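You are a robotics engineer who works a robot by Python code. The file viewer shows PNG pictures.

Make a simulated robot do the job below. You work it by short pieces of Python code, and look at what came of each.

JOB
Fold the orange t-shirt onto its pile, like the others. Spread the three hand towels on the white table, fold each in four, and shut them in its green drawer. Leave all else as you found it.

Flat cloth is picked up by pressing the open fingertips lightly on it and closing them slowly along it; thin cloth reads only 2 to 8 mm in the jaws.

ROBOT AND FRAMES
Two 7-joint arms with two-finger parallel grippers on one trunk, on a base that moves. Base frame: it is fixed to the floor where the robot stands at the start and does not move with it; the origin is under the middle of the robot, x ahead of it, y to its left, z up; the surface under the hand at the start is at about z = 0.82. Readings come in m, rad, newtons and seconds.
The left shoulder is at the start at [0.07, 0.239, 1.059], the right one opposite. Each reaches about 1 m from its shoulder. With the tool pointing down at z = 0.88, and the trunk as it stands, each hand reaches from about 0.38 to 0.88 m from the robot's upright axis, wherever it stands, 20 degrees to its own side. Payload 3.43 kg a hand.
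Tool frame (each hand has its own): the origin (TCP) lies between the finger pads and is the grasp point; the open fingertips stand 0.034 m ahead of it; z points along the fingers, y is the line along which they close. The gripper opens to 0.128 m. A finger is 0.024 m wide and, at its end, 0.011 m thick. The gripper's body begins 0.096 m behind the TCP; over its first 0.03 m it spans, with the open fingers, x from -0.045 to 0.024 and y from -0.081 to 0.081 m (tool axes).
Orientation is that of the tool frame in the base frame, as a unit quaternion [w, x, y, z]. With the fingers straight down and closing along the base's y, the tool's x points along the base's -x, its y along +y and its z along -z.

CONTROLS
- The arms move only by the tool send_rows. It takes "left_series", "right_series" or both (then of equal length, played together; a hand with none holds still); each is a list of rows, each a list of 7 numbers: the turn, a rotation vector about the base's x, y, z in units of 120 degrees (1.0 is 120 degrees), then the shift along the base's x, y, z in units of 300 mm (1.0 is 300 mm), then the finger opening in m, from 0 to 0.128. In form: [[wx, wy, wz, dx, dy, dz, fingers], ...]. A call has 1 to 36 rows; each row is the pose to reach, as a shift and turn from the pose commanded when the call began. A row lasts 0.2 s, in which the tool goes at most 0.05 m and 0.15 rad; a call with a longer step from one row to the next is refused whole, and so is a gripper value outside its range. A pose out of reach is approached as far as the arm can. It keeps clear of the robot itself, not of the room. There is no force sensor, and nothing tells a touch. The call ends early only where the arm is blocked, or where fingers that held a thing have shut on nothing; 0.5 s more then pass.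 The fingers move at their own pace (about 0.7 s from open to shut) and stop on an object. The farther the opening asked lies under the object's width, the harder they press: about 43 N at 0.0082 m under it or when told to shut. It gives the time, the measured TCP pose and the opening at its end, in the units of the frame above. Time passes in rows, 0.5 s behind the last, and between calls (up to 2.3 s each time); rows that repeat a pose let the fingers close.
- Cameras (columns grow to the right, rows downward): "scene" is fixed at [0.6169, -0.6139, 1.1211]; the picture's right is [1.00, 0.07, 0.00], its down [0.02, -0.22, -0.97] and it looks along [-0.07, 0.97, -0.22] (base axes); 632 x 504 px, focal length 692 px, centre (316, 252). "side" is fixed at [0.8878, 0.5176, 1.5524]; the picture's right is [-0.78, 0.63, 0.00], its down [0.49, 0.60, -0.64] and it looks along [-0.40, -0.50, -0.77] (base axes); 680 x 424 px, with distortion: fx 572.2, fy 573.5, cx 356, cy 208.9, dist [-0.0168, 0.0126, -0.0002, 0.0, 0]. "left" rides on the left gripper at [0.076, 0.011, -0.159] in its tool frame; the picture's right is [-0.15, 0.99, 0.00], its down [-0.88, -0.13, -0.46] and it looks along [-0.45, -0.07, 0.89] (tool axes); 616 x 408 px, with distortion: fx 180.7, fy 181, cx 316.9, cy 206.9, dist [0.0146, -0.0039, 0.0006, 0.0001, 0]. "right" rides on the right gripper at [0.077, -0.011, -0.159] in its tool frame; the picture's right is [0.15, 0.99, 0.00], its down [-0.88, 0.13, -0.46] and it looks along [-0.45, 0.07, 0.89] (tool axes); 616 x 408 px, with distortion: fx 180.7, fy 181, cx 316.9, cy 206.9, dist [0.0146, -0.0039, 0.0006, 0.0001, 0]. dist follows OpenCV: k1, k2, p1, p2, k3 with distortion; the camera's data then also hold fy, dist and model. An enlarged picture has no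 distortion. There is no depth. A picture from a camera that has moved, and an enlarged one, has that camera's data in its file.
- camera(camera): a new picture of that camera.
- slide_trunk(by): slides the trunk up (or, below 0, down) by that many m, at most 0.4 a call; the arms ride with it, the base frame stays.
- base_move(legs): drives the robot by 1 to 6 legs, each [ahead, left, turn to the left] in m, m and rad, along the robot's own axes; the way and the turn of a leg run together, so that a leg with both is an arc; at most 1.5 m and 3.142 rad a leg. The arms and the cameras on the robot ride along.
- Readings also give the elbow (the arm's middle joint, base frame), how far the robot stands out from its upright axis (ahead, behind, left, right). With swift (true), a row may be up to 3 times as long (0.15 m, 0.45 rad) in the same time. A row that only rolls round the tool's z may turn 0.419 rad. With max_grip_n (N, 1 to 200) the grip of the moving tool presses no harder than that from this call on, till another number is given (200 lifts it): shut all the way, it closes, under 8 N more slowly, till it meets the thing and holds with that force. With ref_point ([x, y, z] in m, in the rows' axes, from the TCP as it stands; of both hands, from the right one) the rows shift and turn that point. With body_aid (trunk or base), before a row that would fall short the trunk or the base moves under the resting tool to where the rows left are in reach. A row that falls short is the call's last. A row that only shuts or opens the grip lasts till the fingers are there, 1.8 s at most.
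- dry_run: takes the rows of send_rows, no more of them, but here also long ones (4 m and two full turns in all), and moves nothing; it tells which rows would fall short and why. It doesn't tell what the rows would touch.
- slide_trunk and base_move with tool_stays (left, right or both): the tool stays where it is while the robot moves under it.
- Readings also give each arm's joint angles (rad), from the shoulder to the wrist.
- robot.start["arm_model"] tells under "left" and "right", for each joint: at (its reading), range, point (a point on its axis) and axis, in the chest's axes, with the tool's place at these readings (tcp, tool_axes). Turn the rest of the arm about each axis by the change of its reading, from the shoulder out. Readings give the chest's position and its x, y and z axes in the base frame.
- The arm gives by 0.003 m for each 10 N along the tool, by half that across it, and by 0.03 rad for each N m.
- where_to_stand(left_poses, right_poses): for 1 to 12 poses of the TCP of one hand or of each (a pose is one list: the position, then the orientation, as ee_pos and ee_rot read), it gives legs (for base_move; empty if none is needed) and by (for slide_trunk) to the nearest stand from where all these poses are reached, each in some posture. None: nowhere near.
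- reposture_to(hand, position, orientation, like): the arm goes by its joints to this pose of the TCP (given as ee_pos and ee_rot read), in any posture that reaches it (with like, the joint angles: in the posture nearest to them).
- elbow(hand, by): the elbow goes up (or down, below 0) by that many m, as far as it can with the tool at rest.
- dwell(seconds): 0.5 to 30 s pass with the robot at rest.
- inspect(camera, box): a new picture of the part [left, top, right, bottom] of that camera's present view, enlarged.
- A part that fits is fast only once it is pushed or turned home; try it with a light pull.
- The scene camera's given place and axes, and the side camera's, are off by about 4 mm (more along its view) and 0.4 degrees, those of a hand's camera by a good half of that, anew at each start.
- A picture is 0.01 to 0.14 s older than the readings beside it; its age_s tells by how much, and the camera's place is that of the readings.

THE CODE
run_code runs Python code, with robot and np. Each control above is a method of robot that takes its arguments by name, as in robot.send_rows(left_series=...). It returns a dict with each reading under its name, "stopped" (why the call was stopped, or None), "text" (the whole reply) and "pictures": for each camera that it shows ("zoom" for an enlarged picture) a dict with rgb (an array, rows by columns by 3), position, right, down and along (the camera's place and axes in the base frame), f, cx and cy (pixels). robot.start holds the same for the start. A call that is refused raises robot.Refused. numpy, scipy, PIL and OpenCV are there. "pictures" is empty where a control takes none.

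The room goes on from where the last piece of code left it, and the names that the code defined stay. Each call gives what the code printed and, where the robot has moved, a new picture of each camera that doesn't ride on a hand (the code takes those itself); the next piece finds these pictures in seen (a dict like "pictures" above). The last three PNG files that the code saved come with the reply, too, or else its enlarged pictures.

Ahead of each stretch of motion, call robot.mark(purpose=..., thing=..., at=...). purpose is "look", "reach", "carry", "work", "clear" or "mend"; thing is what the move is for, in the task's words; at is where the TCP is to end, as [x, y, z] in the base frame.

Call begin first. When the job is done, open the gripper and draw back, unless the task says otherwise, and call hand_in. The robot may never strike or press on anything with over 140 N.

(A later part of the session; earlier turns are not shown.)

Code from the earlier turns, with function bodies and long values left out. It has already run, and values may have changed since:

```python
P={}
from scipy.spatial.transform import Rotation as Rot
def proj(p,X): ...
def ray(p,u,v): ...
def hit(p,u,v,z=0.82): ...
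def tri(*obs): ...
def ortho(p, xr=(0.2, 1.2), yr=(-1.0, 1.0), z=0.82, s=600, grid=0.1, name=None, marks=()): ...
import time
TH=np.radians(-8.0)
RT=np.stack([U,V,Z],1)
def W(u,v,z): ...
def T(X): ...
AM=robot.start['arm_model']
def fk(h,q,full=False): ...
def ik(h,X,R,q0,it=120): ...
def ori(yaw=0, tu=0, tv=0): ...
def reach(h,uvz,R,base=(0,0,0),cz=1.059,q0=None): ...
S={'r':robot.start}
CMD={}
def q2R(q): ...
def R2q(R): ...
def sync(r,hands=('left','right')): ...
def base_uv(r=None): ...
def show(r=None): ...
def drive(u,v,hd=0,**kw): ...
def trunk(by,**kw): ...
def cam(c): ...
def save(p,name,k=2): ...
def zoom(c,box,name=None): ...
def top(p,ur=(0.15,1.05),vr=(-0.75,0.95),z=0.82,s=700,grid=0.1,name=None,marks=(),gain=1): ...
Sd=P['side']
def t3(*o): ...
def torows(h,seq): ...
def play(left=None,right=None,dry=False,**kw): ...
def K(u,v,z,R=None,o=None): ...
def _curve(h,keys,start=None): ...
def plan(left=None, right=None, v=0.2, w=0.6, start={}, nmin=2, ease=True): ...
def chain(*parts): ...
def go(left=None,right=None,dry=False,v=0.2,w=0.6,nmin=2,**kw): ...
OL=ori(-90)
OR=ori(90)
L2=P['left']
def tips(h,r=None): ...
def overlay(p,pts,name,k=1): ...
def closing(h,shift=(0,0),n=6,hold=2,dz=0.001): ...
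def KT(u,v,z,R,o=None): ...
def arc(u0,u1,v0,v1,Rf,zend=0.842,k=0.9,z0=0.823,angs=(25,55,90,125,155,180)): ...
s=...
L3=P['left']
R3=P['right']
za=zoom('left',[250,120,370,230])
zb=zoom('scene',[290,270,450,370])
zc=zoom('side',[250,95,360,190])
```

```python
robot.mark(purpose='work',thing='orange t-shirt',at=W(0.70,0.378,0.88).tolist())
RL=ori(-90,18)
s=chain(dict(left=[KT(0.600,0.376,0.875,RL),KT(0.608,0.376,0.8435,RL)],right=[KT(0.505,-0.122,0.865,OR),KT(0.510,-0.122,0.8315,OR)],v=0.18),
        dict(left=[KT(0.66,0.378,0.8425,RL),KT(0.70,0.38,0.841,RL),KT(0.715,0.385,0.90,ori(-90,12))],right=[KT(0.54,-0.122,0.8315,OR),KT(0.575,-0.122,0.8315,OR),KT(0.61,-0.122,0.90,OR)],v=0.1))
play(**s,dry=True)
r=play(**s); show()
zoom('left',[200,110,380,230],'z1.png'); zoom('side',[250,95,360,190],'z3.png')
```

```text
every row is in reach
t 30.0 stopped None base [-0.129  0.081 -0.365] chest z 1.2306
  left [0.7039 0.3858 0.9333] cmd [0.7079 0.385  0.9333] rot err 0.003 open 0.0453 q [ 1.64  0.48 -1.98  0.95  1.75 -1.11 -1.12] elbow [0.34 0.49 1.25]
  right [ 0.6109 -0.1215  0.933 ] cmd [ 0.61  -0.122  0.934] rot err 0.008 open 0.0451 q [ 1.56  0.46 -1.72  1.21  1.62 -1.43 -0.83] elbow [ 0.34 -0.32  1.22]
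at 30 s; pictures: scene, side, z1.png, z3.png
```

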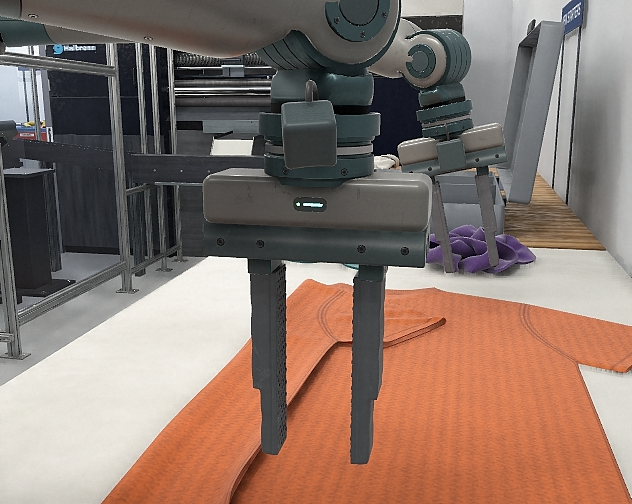

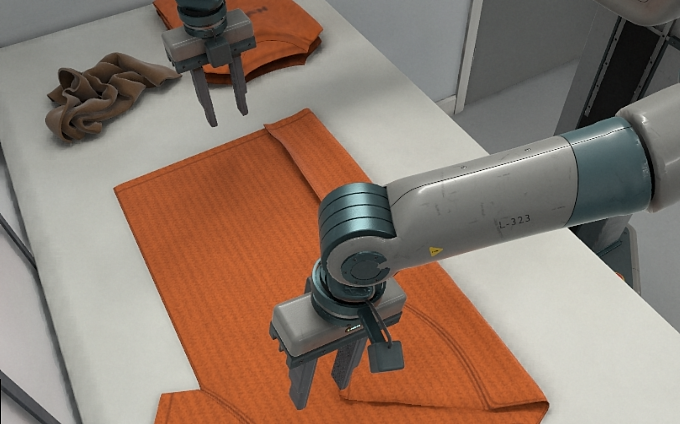

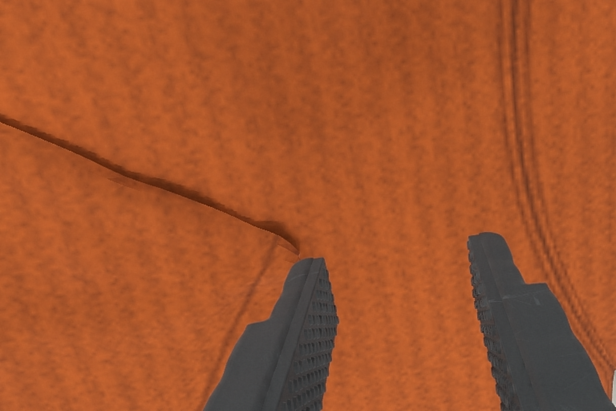

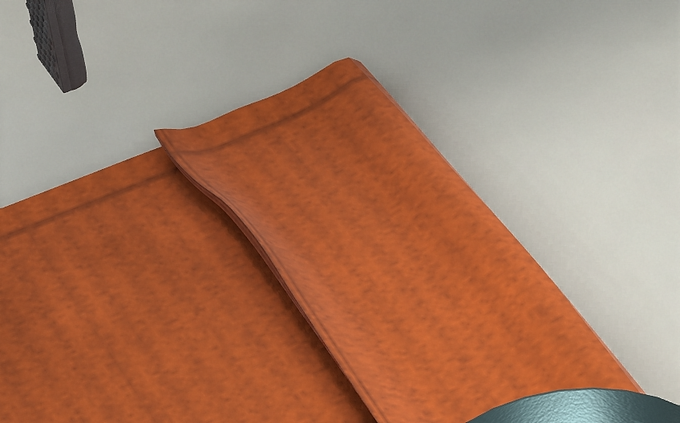

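```python
def bearing(p,u,v):
    o,d=ray(p,u,v); return T(o)[:2],T(d)[:2]
def cross2(a,b):
    t=np.linalg.solve(np.array([a[1],-b[1]]).T,b[0]-a[0]); return (a[0]+t[0]*a[1]).round(3)
s1=bearing(Sd,18,245); s2=bearing(Sd,25,400)
print('R3',[T(hit(R3,a/1.5,b/1.5,0.82)) for a,b in [(125,253),(5,282)]],'L3',[T(hit(L3,a/1.5,b/1.5,0.82)) for a,b in [(775,292),(920,348)]])
print(cross2(s1,bearing(R3,60/1.5,268/1.5)),cross2(s2,bearing(L3,850/1.5,320/1.5)))
print(cross2(s1,bearing(L3,850/1.5,320/1.5)),cross2(s2,bearing(R3,60/1.5,268/1.5)))
save(cam('left'),'l.png',1.5); save(cam('right'),'r.png',1.5); zoom('scene',[480,0,632,280],'z1.png')
```

```text
R3 [array([ 0.9842, -0.0611,  0.82  ]), array([ 1.1383, -0.0042,  0.82  ])] L3 [array([0.9849, 0.2803, 0.82  ]), array([1.2057, 0.1663, 0.82  ])]
[ 0.98  -0.063] [0.972 0.289]
[0.881 0.336] [ 1.116 -0.013]
at 30 s; pictures: l.png, r.png, z1.png
```

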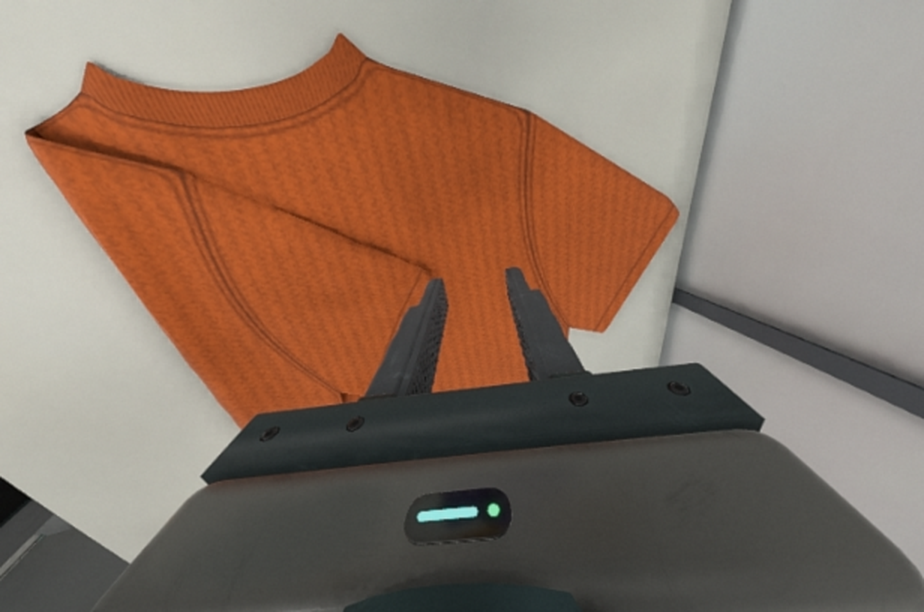

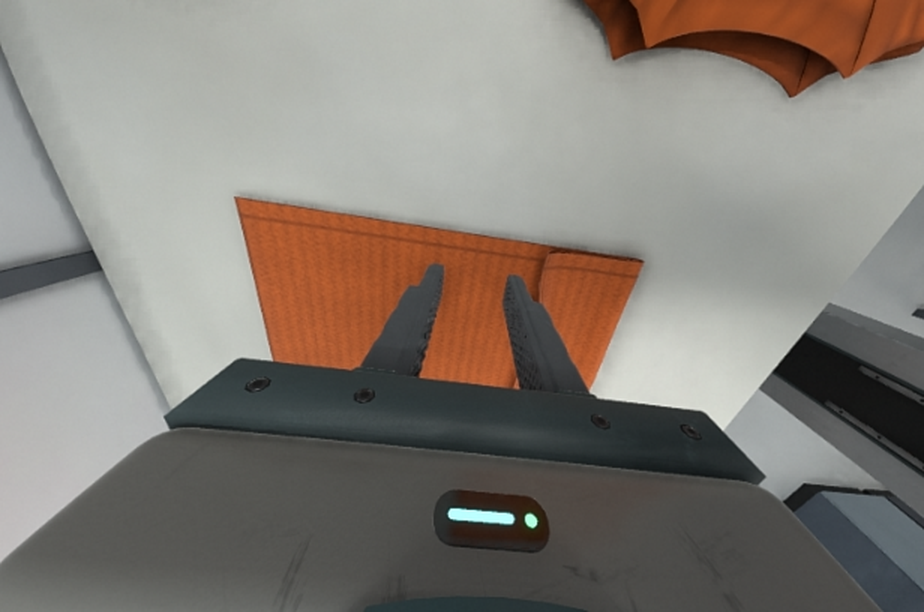

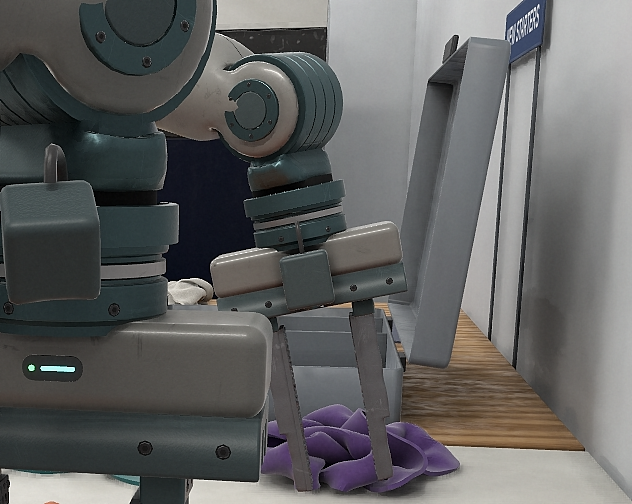

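```python
L4=P['left'];R4=P['right']
for n,q in dict(cufftop=(680,211),cufflow=(602,332),sh=(527,110),tipfar=(341,33),tipnear=(90,62),crease=(24,132)).items(): print(n,T(hit(L4,q[0]/1.5,q[1]/1.5,0.825)))
for n,q in dict(hemfar=(235,197),crease=(644,261)).items(): print(n,T(hit(R4,q[0]/1.5,q[1]/1.5,0.825)))
robot.mark(purpose='reach',thing='orange t-shirt',at=W(0.888,0.392,0.856).tolist())
r=drive(0.055,0.16,-9,tool_stays='left'); show()
go(left=[K(0.888,0.392,0.875,OL),K(0.888,0.392,0.852,OL)],right=[K(0.806,-0.126,0.875,OR),K(0.806,-0.126,0.852,OR)],dry=True)
```

```text
cufftop [0.9614 0.39   0.825 ]
cufflow [0.8769 0.2546 0.825 ]
sh [0.789  0.5012 0.825 ]
tipfar [0.6564 0.5589 0.825 ]
tipnear [0.5028 0.5569 0.825 ]
crease [0.4442 0.5271 0.825 ]
hemfar [ 0.8321 -0.1442  0.825 ]
crease [ 0.4403 -0.142   0.825 ]
t 34.7 stopped None base [ 0.05   0.163 -9.017] chest z 1.2306
  left [0.7001 0.3846 0.9338] cmd [0.7001 0.3846 0.9338] rot err 0.000 open 0.0453 q [ 1.85  0.89 -2.15  1.94  1.39 -1.09 -0.33] elbow [0.49 0.66 1.3 ]
  right [ 0.7529 -0.1511  0.9335] cmd [ 0.7529 -0.1511  0.9335] rot err 0.000 open 0.0451 q [ 1.56  0.46 -1.72  1.2   1.62 -1.43 -0.84] elbow [ 0.45 -0.31  1.22]
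every row is in reach
at 35 s; pictures: scene, side
```

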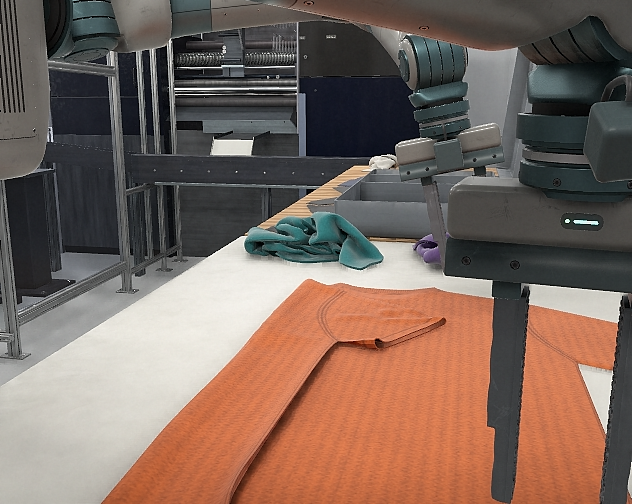

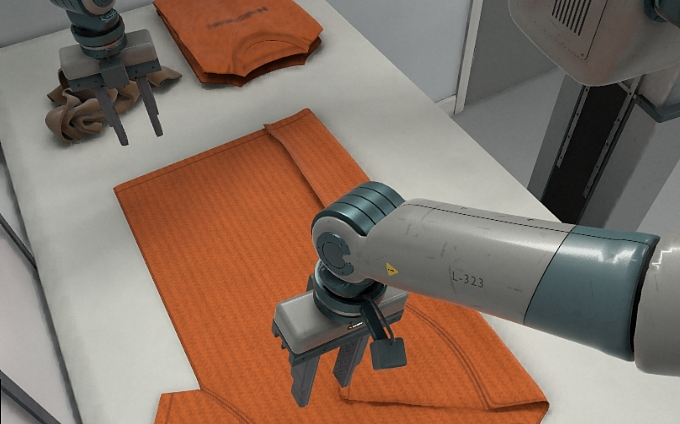

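```python
def closing(h,shift=(0,0),n=6,hold=1,dz=0.001,start=None,lag=1):
    p,R,o=start or CMD[h]; out=[]
    for i in range(1,n+lag+1):
        f=min(1,i/n); g=max(0,(i-lag)/n); out.append((p+W(shift[0]*f,shift[1]*f,dz*f),R,o*(1-g)))
    return out+[out[-1]]*hold
s=chain(dict(left=[K(0.87,0.392,0.90,ori(-90,2)),K(0.888,0.392,0.868,OL)],right=[K(0.80,-0.13,0.895,OR),K(0.806,-0.127,0.868,OR)],v=0.18),
        dict(left=[K(0.888,0.392,0.852)],right=[K(0.806,-0.127,0.852)],v=0.05))
r=play(**s); show()
zoom('right',[260,140,380,220],'z2.png'); save(cam('left'),'l.png',1.5)
```

```text
t 36.9 stopped None base [ 0.05   0.163 -9.017] chest z 1.2303
  left [0.8889 0.3919 0.8564] cmd [0.888 0.392 0.852] rot err 0.004 open 0.0451 q [ 1.51  0.45 -1.96  0.73  1.86 -1.25 -1.18] elbow [0.57 0.49 1.19]
  right [ 0.8059 -0.127   0.8562] cmd [ 0.806 -0.127  0.852] rot err 0.003 open 0.0451 q [ 1.43  0.25 -1.69  0.8   1.58 -1.36 -1.17] elbow [ 0.49 -0.23  1.17]
at 37 s; pictures: scene, side, z2.png, l.png
```

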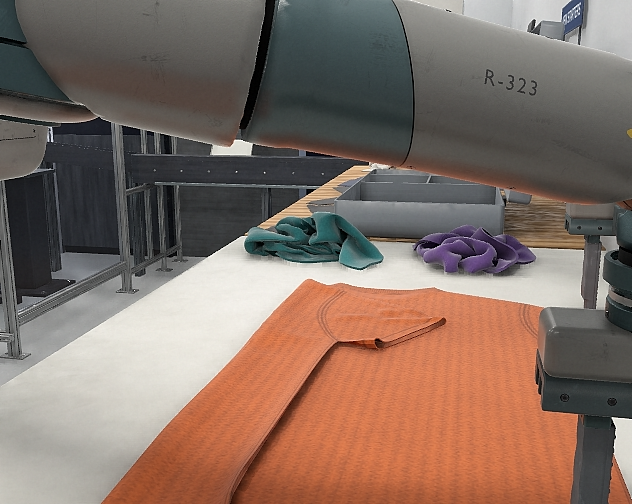

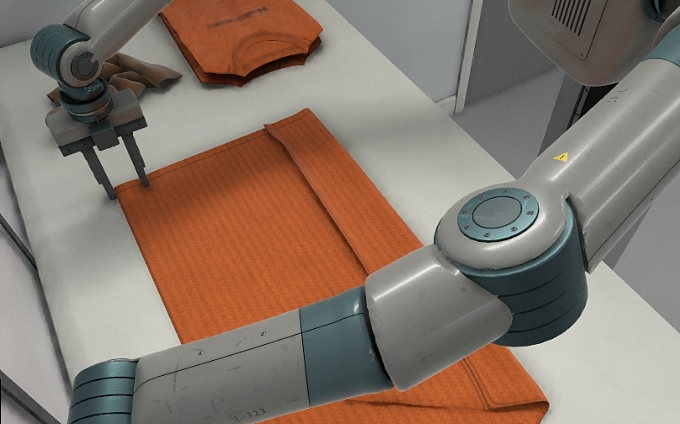

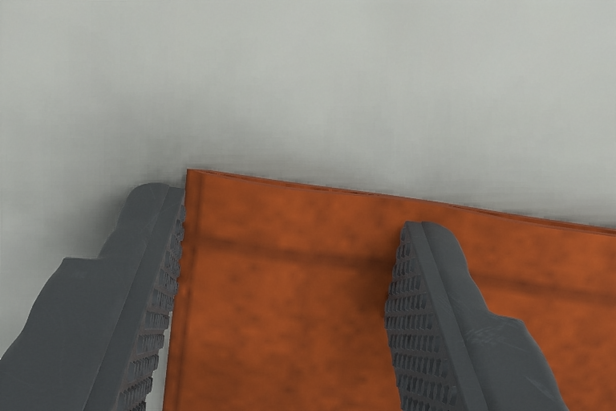

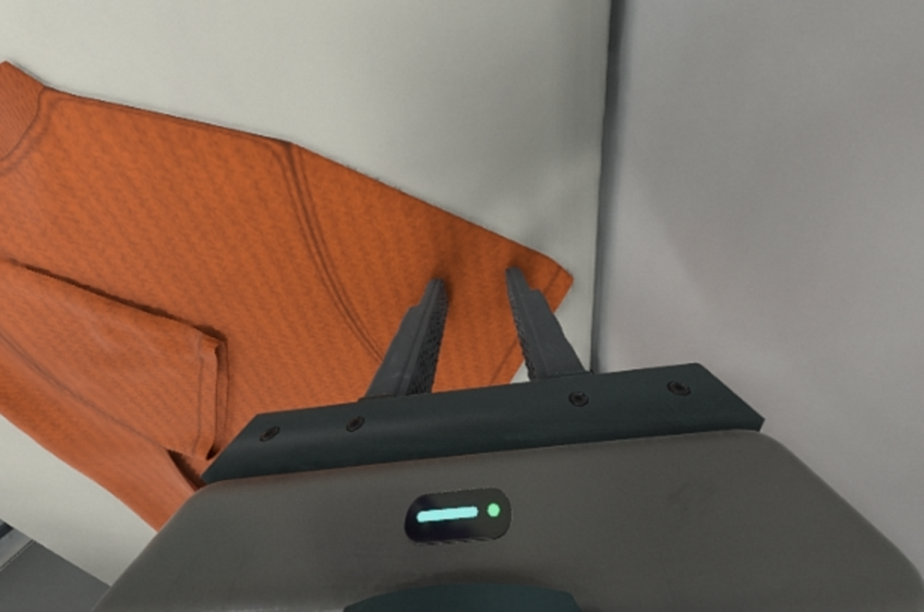

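```python
r=play(left=closing('left',(-0.02,0)),right=closing('right',(-0.02,0))); show()
kl=arc(0.868,0.588,0.392,0.392,lambda f:ori(-90,8*f),k=0.9,zend=0.852)
kr=arc(0.786,0.643,-0.127,-0.127,lambda f:ori(90,8*f),k=0.95,zend=0.838)
d=go(left=kl,right=kr,dry=True)
if min(r['left_opening'],r['right_opening'])>0.0015 and 'every row' in d['text']:
    robot.mark(purpose='work',thing='orange t-shirt',at=kl[-1][0].tolist())
    r=go(left=kl,right=kr,v=0.15); show()
save(cam('left'),'l.png',1.5); top(cam('side'),name='o1.png',vr=(-0.3,0.7),s=900,z=0.828); zoom('scene',[270,240,570,420],'z1.png')
```

```text
t 38.6 stopped None base [ 0.05   0.163 -9.017] chest z 1.231
  left [0.8699 0.3915 0.8565] cmd [0.868 0.392 0.853] rot err 0.008 open 0.0035 q [ 1.55  0.52 -2.02  0.9   1.84 -1.2  -1.08] elbow [0.57 0.51 1.21]
  right [ 0.7875 -0.1266  0.8564] cmd [ 0.786 -0.127  0.853] rot err 0.009 open 0.0037 q [ 1.44  0.32 -1.73  0.96  1.58 -1.33 -1.07] elbow [ 0.48 -0.25  1.17]
every row is in reach
t 42.4 stopped None base [ 0.05   0.163 -9.017] chest z 1.2312
  left [0.5831 0.3917 0.8857] cmd [0.5833 0.392  0.8857] rot err 0.004 open 0.0035 q [ 1.74  1.   -2.14  2.23  1.22 -1.16 -0.11] elbow [0.46 0.69 1.26]
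  right [ 0.6385 -0.1269  0.8717] cmd [ 0.6383 -0.127   0.8717] rot err 0.005 open 0.0037 q [ 1.48  0.68 -1.78  1.79  1.32 -1.25 -0.55] elbow [ 0.4  -0.38  1.19]
at 42 s; pictures: scene, side, l.png, o1.png, z1.png
```

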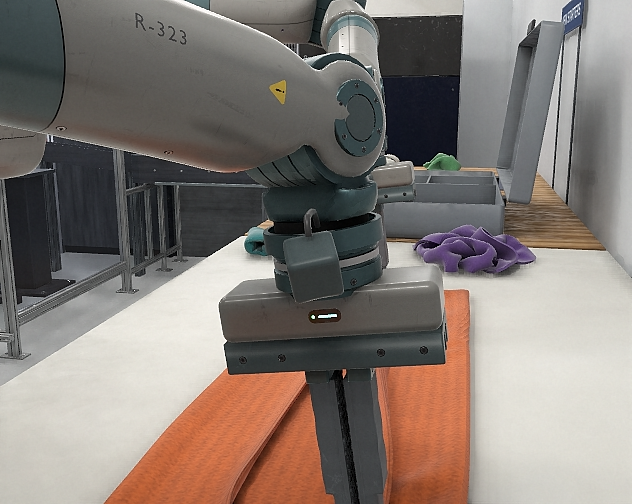

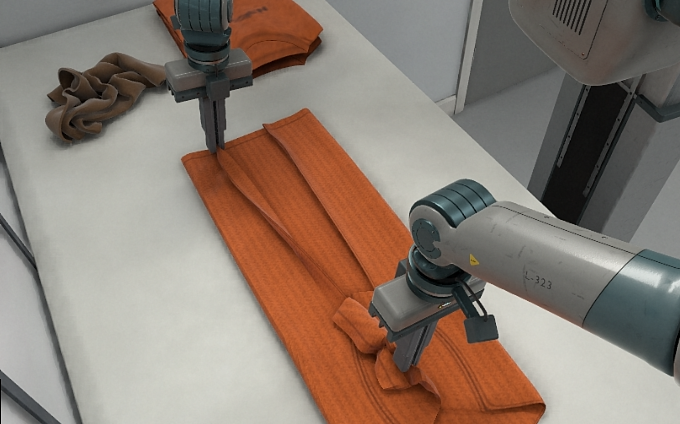

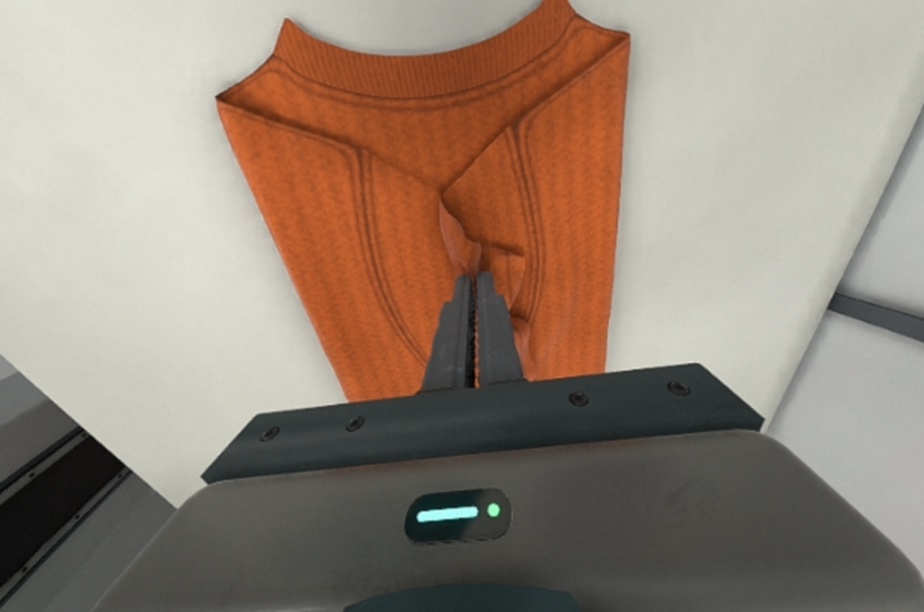

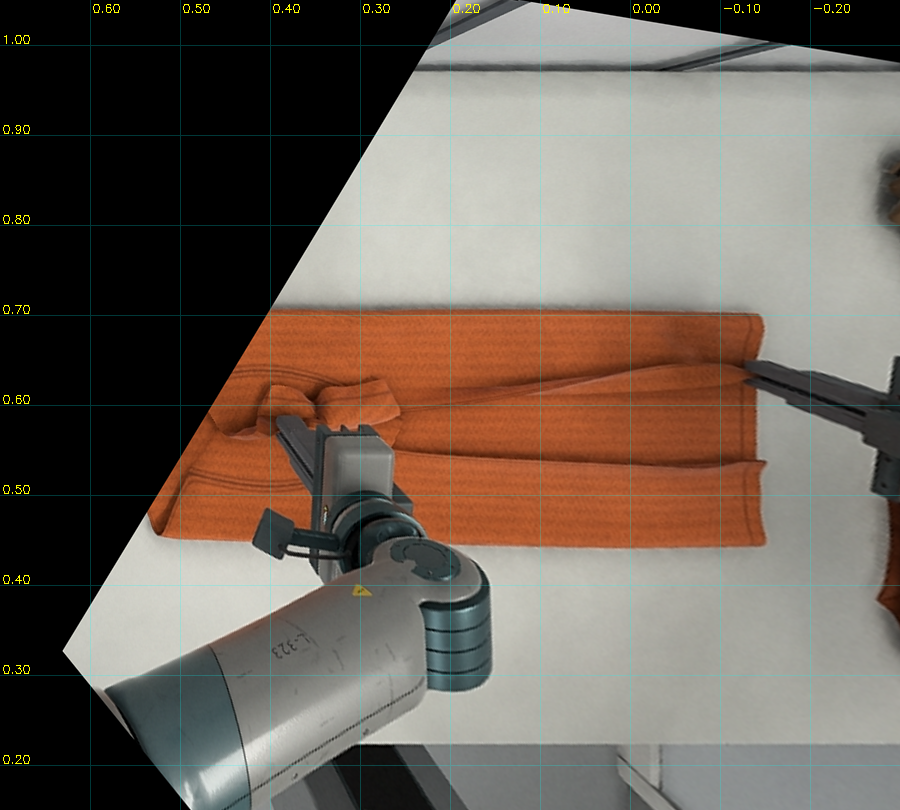

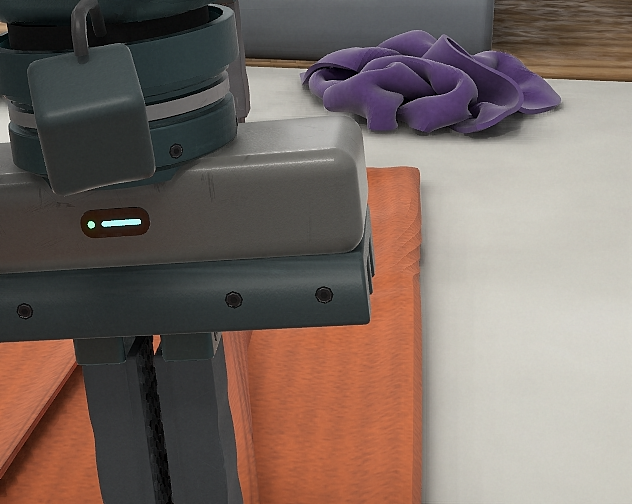

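```python
L5=P['left']; print([T(hit(L5,a/1.5,b/1.5,0.828)) for a,b in [(216,96),(630,34),(343,400),(607,370)]])
robot.mark(purpose='clear',thing='orange t-shirt',at=W(0.62,0.37,0.93).tolist())
s=chain(dict(left=[(None,None,0.03)],right=[KT(0.640,-0.127,0.8345,OR,0.03)],nmin=2,ease=False),
        dict(left=[KT(0.59,0.39,0.875,ori(-85,6),0.04),KT(0.62,0.37,0.90,ori(-60,4),0.05),KT(0.65,0.35,0.91,ori(-35,0),0.055)],right=[KT(0.622,-0.125,0.8325,OR),KT(0.575,-0.125,0.8325,OR),KT(0.55,-0.10,0.90,OR)],v=0.1))
r=play(**s); show()
save(cam('left'),'l.png',1.5); zoom('side',[300,260,470,424],'z1.png'); zoom('side',[160,95,340,220],'z3.png')
```

```text
[array([0.4564, 0.5278, 0.828 ]), array([0.7106, 0.53  , 0.828 ]), array([0.4435, 0.2904, 0.828 ]), array([0.7171, 0.256 , 0.828 ])]
t 45.7 stopped None base [ 0.05   0.163 -9.017] chest z 1.2307
  left [0.6503 0.3495 0.9439] cmd [0.65  0.35  0.944] rot err 0.004 open 0.0555 q [ 1.78  0.85 -2.01  1.94  1.6  -1.27  0.6 ] elbow [0.5  0.64 1.28]
  right [ 0.5494 -0.1005  0.934 ] cmd [ 0.55  -0.1    0.934] rot err 0.004 open 0.0298 q [ 1.59  0.72 -1.77  2.04  1.5  -1.4  -0.39] elbow [ 0.39 -0.39  1.23]
at 46 s; pictures: scene, side, l.png, z1.png, z3.png
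```

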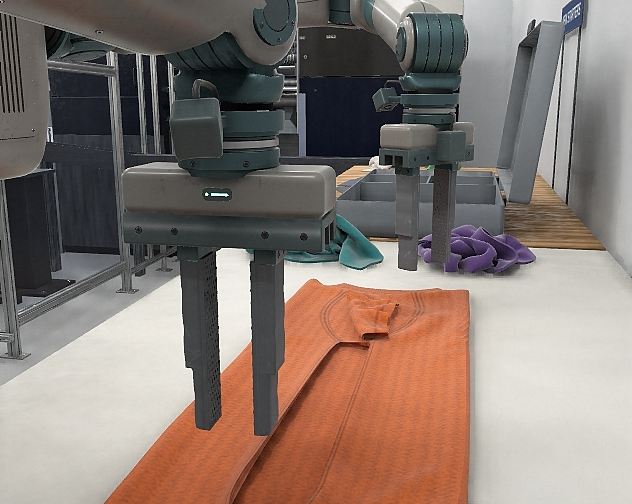

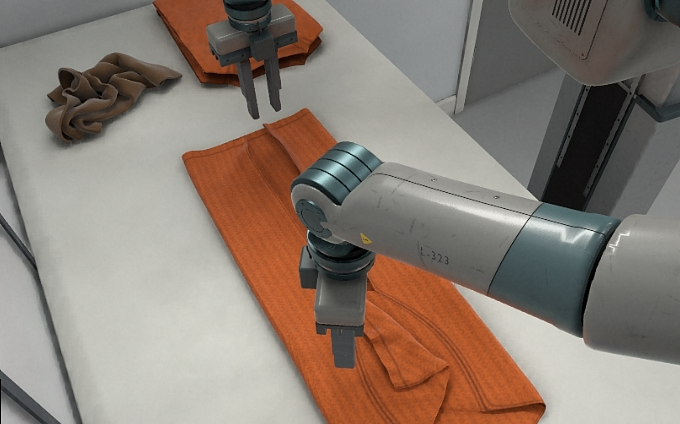

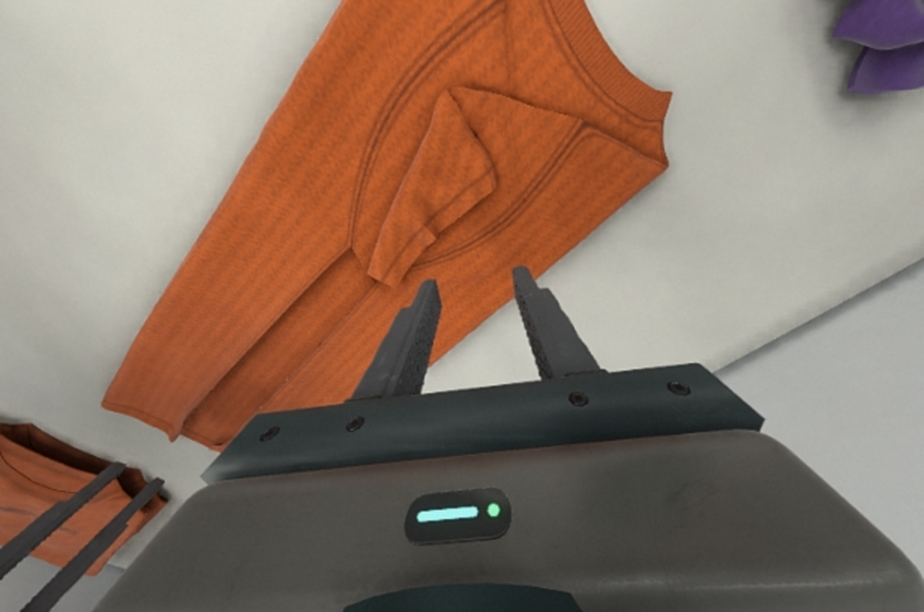

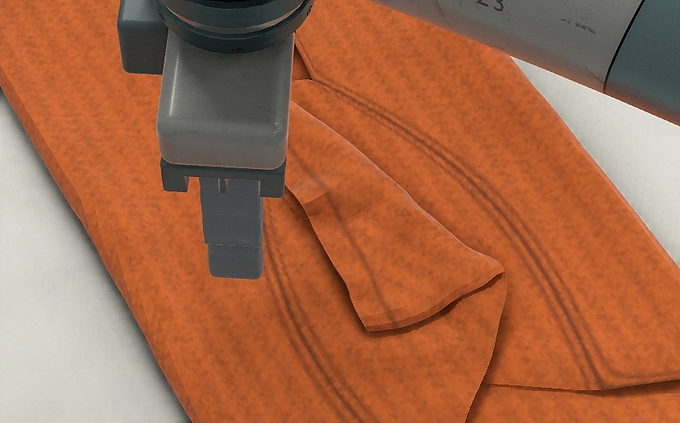

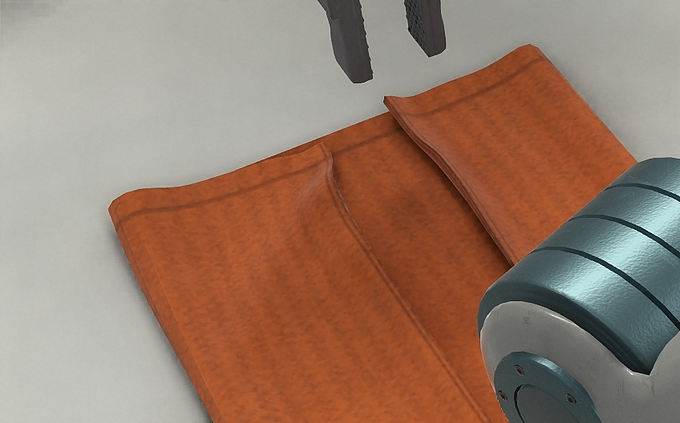

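```python
def segd(a,b,c,d):
    t=np.linspace(0,1,12)[:,None]; A=a+t*(b-a); B=c+t*(d-c)
    return np.linalg.norm(A[:,None]-B[None],axis=2).min()
def caps(h,q):
    x,R,ax,pt=fk(h,q,True); f=lambda *p:x+R@np.array(p)
    return [(pt[1],pt[3],0.065),(pt[3],pt[5],0.055),(pt[5],f(0,0,-0.13),0.05),(f(-0.01,-0.055,-0.12),f(-0.01,0.055,-0.12),0.04),(f(0.09,0,-0.175),f(0.05,0,-0.19),0.03),(f(0,0,-0.09),f(0,0,0.02),0.025)]
def sim(base,cz,L,Rr,q0=None,verbose=False):
    # L,Rr: lists of (pos,R,..) in the base frame; returns worst error, arm gap, chest gap, wall gaps
    Rb=Rot.from_euler('z',TH+np.radians(base[2])).as_matrix(); o=W(base[0],base[1],cz)
    q=dict(q0) if q0 else {h:S['r'][h+'_joint angles'] for h in ('left','right')}
    worst=dict(err=0,gap=9,chest=9,vmin=9,umax=-9,q4lo=9,q4hi=0,q6=0,q7=0)
    for a,b in zip(L,Rr):
        C={}; es=[]
        for h,k in (('left',a),('right',b)):
            q[h],e=ik(h,Rb.T@(k[0]-o),Rb.T@k[1],q[h],it=60); C[h]=caps(h,q[h]); es.append(e)
            worst['err']=max(worst['err'],e); worst['q4lo']=min(worst['q4lo'],q[h][3]); worst['q4hi']=max(worst['q4hi'],q[h][3]); worst['q6']=max(worst['q6'],abs(q[h][5])); worst['q7']=max(worst['q7'],abs(q[h][6]))
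            for i,(p1,p2,r) in enumerate(C[h]):
                for p in (p1,p2):
                    t=RT.T@(Rb@p+o); worst['vmin']=min(worst['vmin'],t[1]-r); worst['umax']=max(worst['umax'],t[0]+r)
                if i>0: worst['chest']=min(worst['chest'],min(segd(p1,p2,np.array([0.04,y,-0.13]),np.array([0.04,y,0.1])) for y in (-0.05,0.05))-r-0.1)
        g=min(segd(x[0],x[1],y[0],y[1])-x[2]-y[2] for x in C['left'] for y in C['right']); worst['gap']=min(worst['gap'],g)
        if verbose: print(np.round(es,3),'gap %.3f'%g,q['left'].round(2),q['right'].round(2))
    return {k:round(float(v),3) for k,v in worst.items()},q
def varc(u0,u1,v0,v1,Rf,zend,k=0.8,z0=0.823,angs=(20,50,90,130,160,180)):
    c=(v0+v1)/2; r=(v1-v0)/2
    return [KT(u0+(u1-u0)*a/180,c-r*np.cos(np.radians(a)),z0+(zend-z0)*a/180+k*abs(r)*np.sin(np.radians(a)),Rf(a/180)) for a in angs]
angs=(0,20,50,90,130,160,180)
near=lambda y:varc(0.47,0.475,-0.095,0.48,lambda f:ori(y),0.85,angs=angs); far=lambda y:varc(0.68,0.685,-0.095,0.48,lambda f:ori(y),0.85,angs=angs)
print('L far, here',sim((0.05,0.163,-9),1.23,far(-180),near(0))[0], sim((0.05,0.163,-9),1.23,far(0),near(0))[0])
for b in [(0.0,0.12,30),(0.03,0.15,20),(0.05,0.163,10),(0.05,0.163,25),(0.05,0.163,40),(0.03,0.10,40),(0.0,0.2,20)]:
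    print(b,sim(b,1.23,near(0),far(180))[0])
```

```text
L far, here {'err': 0.098, 'gap': 0.065, 'chest': 0.155, 'vmin': -0.47, 'umax': 0.805, 'q4lo': 0.82, 'q4hi': 2.251, 'q6': 1.603, 'q7': 2.293} {'err': 0.098, 'gap': 0.031, 'chest': 0.155, 'vmin': -0.47, 'umax': 0.74, 'q4lo': 0.82, 'q4hi': 2.251, 'q6': 1.603, 'q7': 1.744}
(0.0, 0.12, 30) {'err': 0.167, 'gap': 0.076, 'chest': 0.186, 'vmin': -0.416, 'umax': 0.805, 'q4lo': 0.65, 'q4hi': 1.889, 'q6': 1.62, 'q7': 2.108}
(0.03, 0.15, 20) {'err': 0.119, 'gap': 0.075, 'chest': 0.177, 'vmin': -0.413, 'umax': 0.805, 'q4lo': 0.641, 'q4hi': 2.024, 'q6': 1.583, 'q7': 2.12}
(0.05, 0.163, 10) {'err': 0.058, 'gap': 0.07, 'chest': 0.163, 'vmin': -0.408, 'umax': 0.804, 'q4lo': 0.592, 'q4hi': 2.224, 'q6': 1.717, 'q7': 2.145}
(0.05, 0.163, 25) {'err': 0.166, 'gap': 0.089, 'chest': 0.151, 'vmin': -0.417, 'umax': 0.805, 'q4lo': 1.007, 'q4hi': 2.018, 'q6': 1.602, 'q7': 2.097}
(0.05, 0.163, 40) {'err': 0.223, 'gap': 0.075, 'chest': 0.089, 'vmin': -0.411, 'umax': 0.805, 'q4lo': 1.36, 'q4hi': 2.149, 'q6': 1.742, 'q7': 2.135}
(0.03, 0.1, 40) {'err': 0.191, 'gap': 0.096, 'chest': 0.125, 'vmin': -0.433, 'umax': 0.805, 'q4lo': 1.037, 'q4hi': 2.081, 'q6': 1.735, 'q7': 2.008}
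(0.0, 0.2, 20) {'err': 0.172, 'gap': 0.075, 'chest': 0.199, 'vmin': -0.376, 'umax': 0.805, 'q4lo': 0.773, 'q4hi': 1.927, 'q6': 1.602, 'q7': 2.299}
at 46 s; pictures: none, as the robot has not moved
```

```python
print(sim((0.05,0.163,10),1.23,near(0),far(180),verbose=True)[0])
print(sim((0.05,0.163,-9),1.23,far(-180),near(0),verbose=True)[0])
```

```text
[0.058 0.   ] gap 0.086 [ 1.27 -0.35 -1.71  1.43  1.32 -1.48  1.71] [ 1.52  0.96 -1.88  1.76  1.47 -1.24 -2.14]
[0.034 0.   ] gap 0.080 [ 1.46 -0.35 -1.64  1.52  1.47 -1.48  1.72] [ 1.64  0.96 -1.83  1.82  1.56 -1.37 -2.12]
[0. 0.] gap 0.074 [ 1.62 -0.25 -1.49  1.67  1.63 -1.63  1.74] [ 1.78  0.8  -1.75  1.8   1.71 -1.51 -1.98]
[0. 0.] gap 0.088 [ 1.67  0.18 -1.38  2.03  1.76 -1.71  1.7 ] [ 1.83  0.39 -1.69  1.56  1.81 -1.56 -1.82]
[0. 0.] gap 0.087 [ 1.56  0.65 -1.38  2.22  1.68 -1.72  1.41] [ 1.73 -0.05 -1.7   1.09  1.78 -1.53 -1.84]
[0. 0.] gap 0.073 [ 1.39  0.86 -1.45  2.22  1.47 -1.62  1.18] [ 1.57 -0.32 -1.76  0.66  1.72 -1.46 -1.99]
[0.    0.012] gap 0.070 [ 1.26  0.89 -1.52  2.17  1.31 -1.52  1.11] [ 1.39 -0.35 -1.57  0.59  1.42 -1.44 -2.02]
{'err': 0.058, 'gap': 0.07, 'chest': 0.163, 'vmin': -0.408, 'umax': 0.804, 'q4lo': 0.592, 'q4hi': 2.224, 'q6': 1.717, 'q7': 2.145}
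[0. 0.] gap 0.079 [ 1.46 -0.23 -1.86  0.82  1.68 -1.31 -1.93] [ 1.39  0.76 -1.78  2.19  1.27 -1.38  1.31]
[0. 0.] gap 0.085 [ 1.59 -0.15 -1.81  0.98  1.73 -1.38 -1.87] [ 1.52  0.74 -1.69  2.25  1.45 -1.47  1.36]
[0. 0.] gap 0.089 [ 1.75  0.09 -1.75  1.29  1.79 -1.47 -1.81] [ 1.68  0.52 -1.56  2.22  1.69 -1.57  1.54]
[0. 0.] gap 0.084 [ 1.86  0.5  -1.74  1.63  1.83 -1.53 -1.88] [ 1.78  0.06 -1.49  1.93  1.8  -1.59  1.72]
[0.    0.007] gap 0.065 [ 1.83  0.89 -1.8   1.79  1.73 -1.52 -2.1 ] [ 1.75 -0.35 -1.57  1.51  1.74 -1.51  1.7 ]
[0.   0.09] gap 0.079 [ 1.7   1.03 -1.86  1.77  1.61 -1.39 -2.26] [ 1.36 -0.35 -1.49  1.45  1.36 -1.6   1.74]
[0.    0.098] gap 0.091 [ 1.59  1.04 -1.9   1.72  1.53 -1.26 -2.29] [ 1.16 -0.35 -1.52  1.41  1.19 -1.6   1.67]
{'err': 0.098, 'gap': 0.065, 'chest': 0.155, 'vmin': -0.47, 'umax': 0.805, 'q4lo': 0.82, 'q4hi': 2.251, 'q6': 1.603, 'q7': 2.293}
at 46 s; pictures: none, as the robot has not moved
```

```python
import itertools
def ik(h,X,R,q0,it=120,mg=0.02):
    q=np.array(q0,float); lo,hi=np.array(AM[h]['range']).T
    for k in range(it):
        x,r,ax,pt=fk(h,q,True)
        e=np.r_[X-x,0.3*Rot.from_matrix(R@r.T).as_rotvec()]
        if np.linalg.norm(e)<5e-4: break
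        J=np.r_[np.cross(ax,x-pt).T,0.3*ax.T]
        for _ in range(2):
            dq=J.T@np.linalg.solve(J@J.T+1e-3*np.eye(6),e)
            bl=((q<=lo+mg+1e-3)&(dq<0))|((q>=hi-mg-1e-3)&(dq>0))
            if not bl.any(): break
            J[:,bl]=0
        if np.abs(dq).max()<2e-4: break
        q=np.clip(q+dq*min(1,0.3/np.abs(dq).max()),lo+mg,hi-mg)
    return q,np.linalg.norm(e)
t0=time.time(); res=[]
ix=[0,3,6]; n0=[near(0)[i] for i in ix]; f0=[far(180)[i] for i in ix]
for u,v,hd,cz in itertools.product((0.0,0.04,0.08),(0.08,0.13,0.18),(-5,3,10,18),(1.23,1.33)):
    w=sim((u,v,hd),cz,n0,f0)[0]; res.append((w['err'],(u,v,hd,cz),w))
for x in sorted(res,key=lambda x:x[0])[:10]: print(x[1],x[2])
print(time.time()-t0)
```

```text
(0.08, 0.08, 18, 1.23) {'err': 0.013, 'gap': 0.076, 'chest': 0.155, 'vmin': -0.454, 'umax': 0.802, 'q4lo': 0.474, 'q4hi': 2.12, 'q6': 1.987, 'q7': 1.964}
(0.08, 0.13, 10, 1.23) {'err': 0.019, 'gap': 0.077, 'chest': 0.142, 'vmin': -0.434, 'umax': 0.802, 'q4lo': 0.646, 'q4hi': 2.237, 'q6': 1.987, 'q7': 2.006}
(0.08, 0.18, 3, 1.23) {'err': 0.022, 'gap': 0.063, 'chest': 0.137, 'vmin': -0.407, 'umax': 0.802, 'q4lo': 0.772, 'q4hi': 2.353, 'q6': 1.987, 'q7': 2.153}
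(0.08, 0.08, 18, 1.33) {'err': 0.028, 'gap': 0.074, 'chest': 0.155, 'vmin': -0.429, 'umax': 0.802, 'q4lo': 0.426, 'q4hi': 2.161, 'q6': 1.987, 'q7': 1.991}
(0.04, 0.08, 18, 1.23) {'err': 0.029, 'gap': 0.066, 'chest': 0.189, 'vmin': -0.44, 'umax': 0.802, 'q4lo': 0.381, 'q4hi': 1.997, 'q6': 1.987, 'q7': 2.058}
(0.08, 0.13, 10, 1.33) {'err': 0.032, 'gap': 0.076, 'chest': 0.142, 'vmin': -0.411, 'umax': 0.802, 'q4lo': 0.588, 'q4hi': 2.203, 'q6': 1.987, 'q7': 2.004}
(0.08, 0.18, 3, 1.33) {'err': 0.033, 'gap': 0.066, 'chest': 0.137, 'vmin': -0.385, 'umax': 0.802, 'q4lo': 0.705, 'q4hi': 2.223, 'q6': 1.985, 'q7': 2.162}
(0.04, 0.13, 10, 1.23) {'err': 0.034, 'gap': 0.069, 'chest': 0.182, 'vmin': -0.417, 'umax': 0.802, 'q4lo': 0.553, 'q4hi': 2.118, 'q6': 1.987, 'q7': 2.105}
(0.04, 0.18, 3, 1.23) {'err': 0.037, 'gap': 0.051, 'chest': 0.176, 'vmin': -0.388, 'umax': 0.802, 'q4lo': 0.68, 'q4hi': 2.236, 'q6': 1.963, 'q7': 2.248}
(0.0, 0.08, 18, 1.23) {'err': 0.048, 'gap': 0.056, 'chest': 0.218, 'vmin': -0.423, 'umax': 0.802, 'q4lo': 0.298, 'q4hi': 1.867, 'q6': 1.955, 'q7': 2.14}
2.830284357070923
at 46 s; pictures: none, as the robot has not moved
```

```python
A_n=[KT(0.47,-0.115,0.823,ori(0)),KT(0.47,-0.06,0.93,ori(0)),KT(0.47,0.04,1.04,ori(0))]; A_f=[KT(0.68,-0.115,0.823,ori(180)),KT(0.68,-0.06,0.93,ori(180)),KT(0.68,0.04,1.04,ori(180))]
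B_n=[KT(0.47,0.34,1.04,ori(0)),KT(0.475,0.49,0.85,ori(0)),KT(0.475,0.55,0.84,ori(0))]; B_f=[KT(0.68,0.34,1.04,ori(180)),KT(0.685,0.49,0.85,ori(180)),KT(0.685,0.55,0.84,ori(180))]
for u,v,hd in [(0,0.02,8),(0,0.02,0),(0,0.0,5),(-0.03,0.0,5),(0,0.05,0)]:
    w,q=sim((u,v,hd),1.23,A_n,A_f); print((u,v,hd),w); print('     ',sim((u,v+0.3,hd),1.23,B_n,B_f,q)[0])
R5=cam('right'); save(R5,'r.png',1.5); top(R5,name='o1.png',vr=(-0.4,0.3),ur=(0.25,0.85),s=1200,z=0.829)
```

```text
(0, 0.02, 8) {'err': 0.0, 'gap': 0.065, 'chest': 0.205, 'vmin': -0.442, 'umax': 0.8, 'q4lo': 1.364, 'q4hi': 1.916, 'q6': 1.561, 'q7': 2.091}
      {'err': 0.0, 'gap': 0.054, 'chest': 0.209, 'vmin': -0.022, 'umax': 0.805, 'q4lo': 0.55, 'q4hi': 2.05, 'q6': 1.561, 'q7': 2.166}
(0, 0.02, 0) {'err': 0.0, 'gap': 0.054, 'chest': 0.211, 'vmin': -0.427, 'umax': 0.8, 'q4lo': 1.19, 'q4hi': 2.028, 'q6': 1.573, 'q7': 2.177}
      {'err': 0.028, 'gap': 0.046, 'chest': 0.211, 'vmin': -0.004, 'umax': 0.805, 'q4lo': 0.566, 'q4hi': 2.157, 'q6': 1.573, 'q7': 2.221}
(0, 0.0, 5) {'err': 0.0, 'gap': 0.064, 'chest': 0.206, 'vmin': -0.442, 'umax': 0.8, 'q4lo': 1.26, 'q4hi': 1.988, 'q6': 1.568, 'q7': 2.099}
      {'err': 0.015, 'gap': 0.047, 'chest': 0.215, 'vmin': -0.017, 'umax': 0.805, 'q4lo': 0.452, 'q4hi': 2.092, 'q6': 1.568, 'q7': 2.212}
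(-0.03, 0.0, 5) {'err': 0.0, 'gap': 0.052, 'chest': 0.236, 'vmin': -0.424, 'umax': 0.8, 'q4lo': 1.113, 'q4hi': 1.896, 'q6': 1.581, 'q7': 2.192}
      {'err': 0.031, 'gap': 0.024, 'chest': 0.245, 'vmin': 0.001, 'umax': 0.805, 'q4lo': 0.316, 'q4hi': 1.995, 'q6': 1.581, 'q7': 2.37}
(0, 0.05, 0) {'err': 0.0, 'gap': 0.05, 'chest': 0.212, 'vmin': -0.419, 'umax': 0.8, 'q4lo': 1.248, 'q4hi': 1.978, 'q6': 1.568, 'q7': 2.212}
      {'err': 0.01, 'gap': 0.043, 'chest': 0.212, 'vmin': -0.002, 'umax': 0.805, 'q4lo': 0.511, 'q4hi': 2.152, 'q6': 1.568, 'q7': 2.24}
at 46 s; pictures: r.png, o1.png
```

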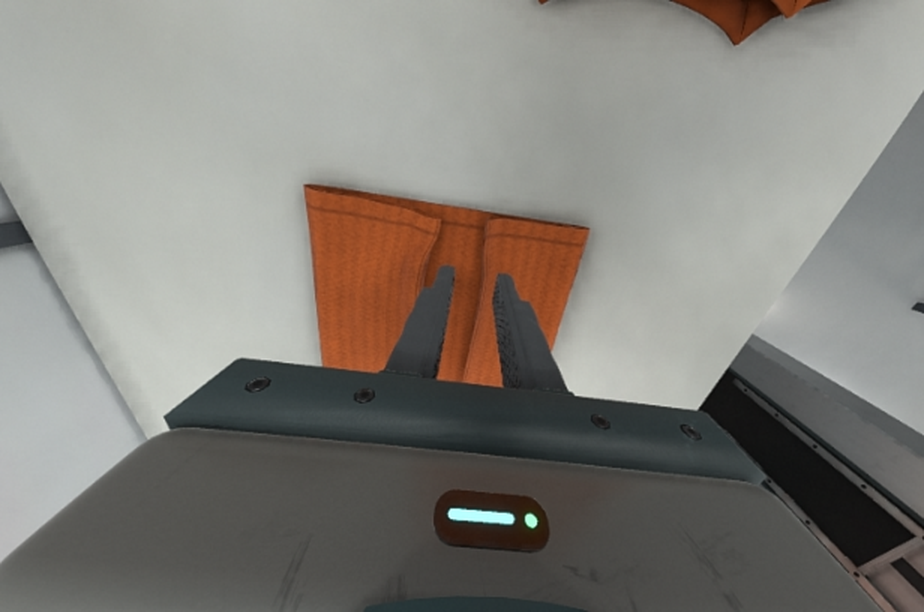

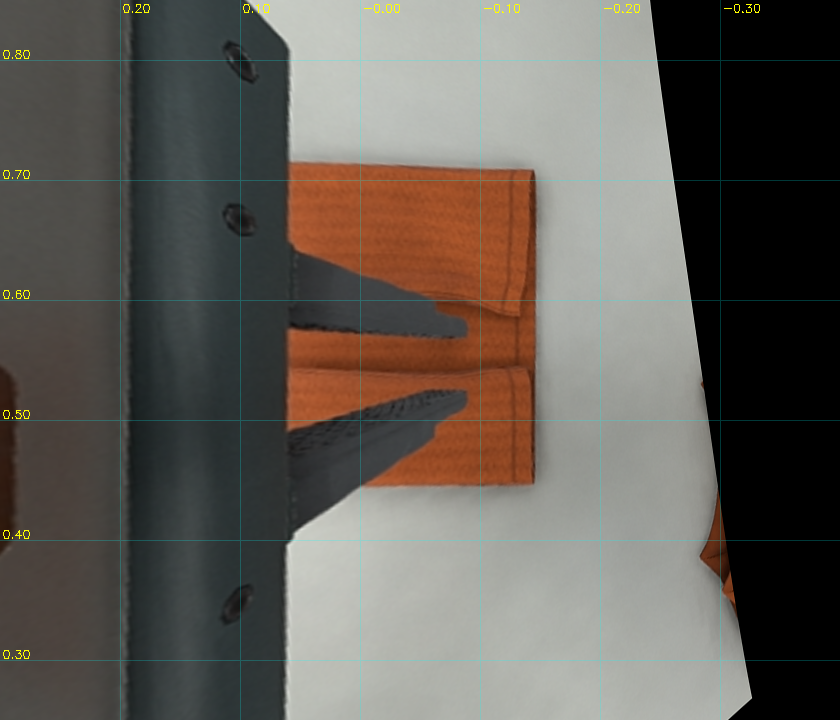

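```python
robot.mark(purpose='reach',thing='orange t-shirt',at=W(0.476,-0.121,0.856).tolist())
r=drive(0.0,0.03,8); show()
ON=ori(0);OF=ori(180)
s=chain(dict(left=[K(0.478,-0.05,0.915,ori(-2),0.052),K(0.476,-0.121,0.872,ON)],right=[K(0.672,-0.115,0.915,ori(172),0.052),K(0.678,-0.121,0.872,OF)],v=0.2),
        dict(left=[K(0.476,-0.121,0.8525)],right=[K(0.678,-0.121,0.8525)],v=0.05))
d=play(**s,dry=True)
if 'every row' in d['text']:
    r=play(**s); show()
    zoom('right',[250,130,390,225],'z2.png'); zoom('left',[250,130,390,225],'z1.png')
```

```text
t 47.8 stopped None base [2.000e-03 2.600e-02 8.458e+00] chest z 1.2307
  left [0.5199 0.3843 0.9437] cmd [0.5199 0.3843 0.9437] rot err 0.000 open 0.0555 q [ 1.78  0.85 -2.01  1.94  1.6  -1.27  0.6 ] elbow [0.29 0.62 1.28]
  right [ 0.5561 -0.0756  0.9338] cmd [ 0.5561 -0.0756  0.9338] rot err 0.000 open 0.0298 q [ 1.59  0.72 -1.77  2.04  1.5  -1.4  -0.39] elbow [ 0.49 -0.4   1.23]
every row is in reach
t 51.7 stopped None base [2.000e-03 2.600e-02 8.458e+00] chest z 1.2317
  left [ 0.4755 -0.1224  0.8576] cmd [ 0.476  -0.121   0.8525] rot err 0.007 open 0.0526 q [ 1.54 -0.26 -1.92  1.52  1.56 -1.23  1.64] elbow [0.46 0.19 1.21]
  right [ 0.6778 -0.1215  0.8578] cmd [ 0.678  -0.121   0.8525] rot err 0.009 open 0.0515 q [ 1.48  0.68 -1.81  1.59  1.49 -1.27 -2.07] elbow [ 0.49 -0.39  1.19]
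at 52 s; pictures: scene, side, z2.png, z1.png
```

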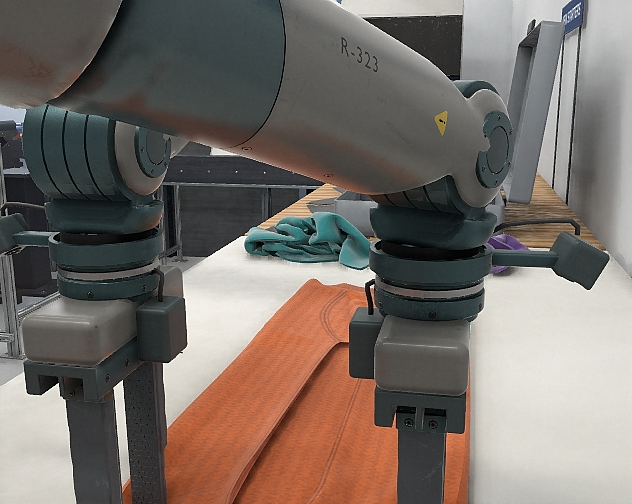

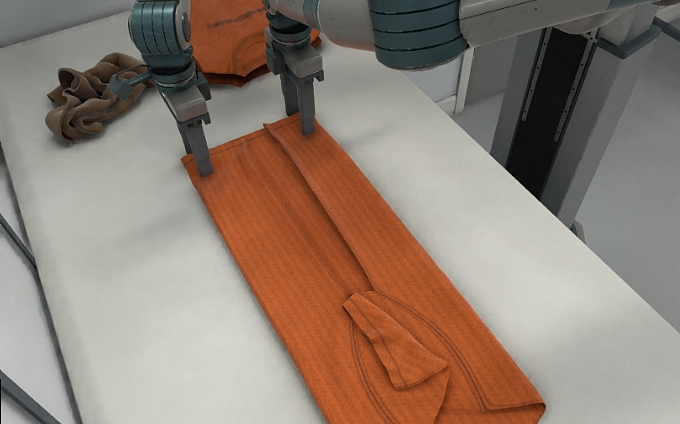

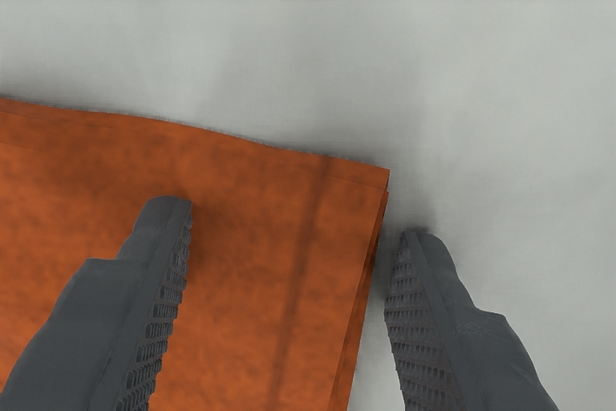

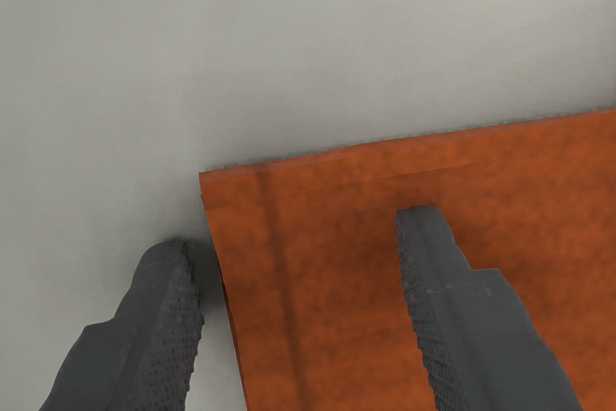

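```python
r=play(left=closing('left',(0,0.022),dz=0.0),right=closing('right',(0,0.022),dz=0.0)); show()
zoom('right',[250,130,390,225],'z2.png'); zoom('left',[250,130,390,225],'z1.png')
```

```text
t 58.4 stopped None base [2.000e-03 2.600e-02 8.458e+00] chest z 1.2311
  left [ 0.4759 -0.1029  0.8577] cmd [ 0.476  -0.099   0.8525] rot err 0.003 open 0.0083 q [ 1.55 -0.21 -1.92  1.57  1.54 -1.22  1.64] elbow [0.46 0.22 1.21]
  right [ 0.6787 -0.1004  0.8579] cmd [ 0.678  -0.099   0.8525] rot err 0.011 open 0.005 q [ 1.48  0.64 -1.8   1.57  1.49 -1.28 -2.04] elbow [ 0.5  -0.37  1.19]
at 58 s; pictures: scene, side, z2.png, z1.png
```

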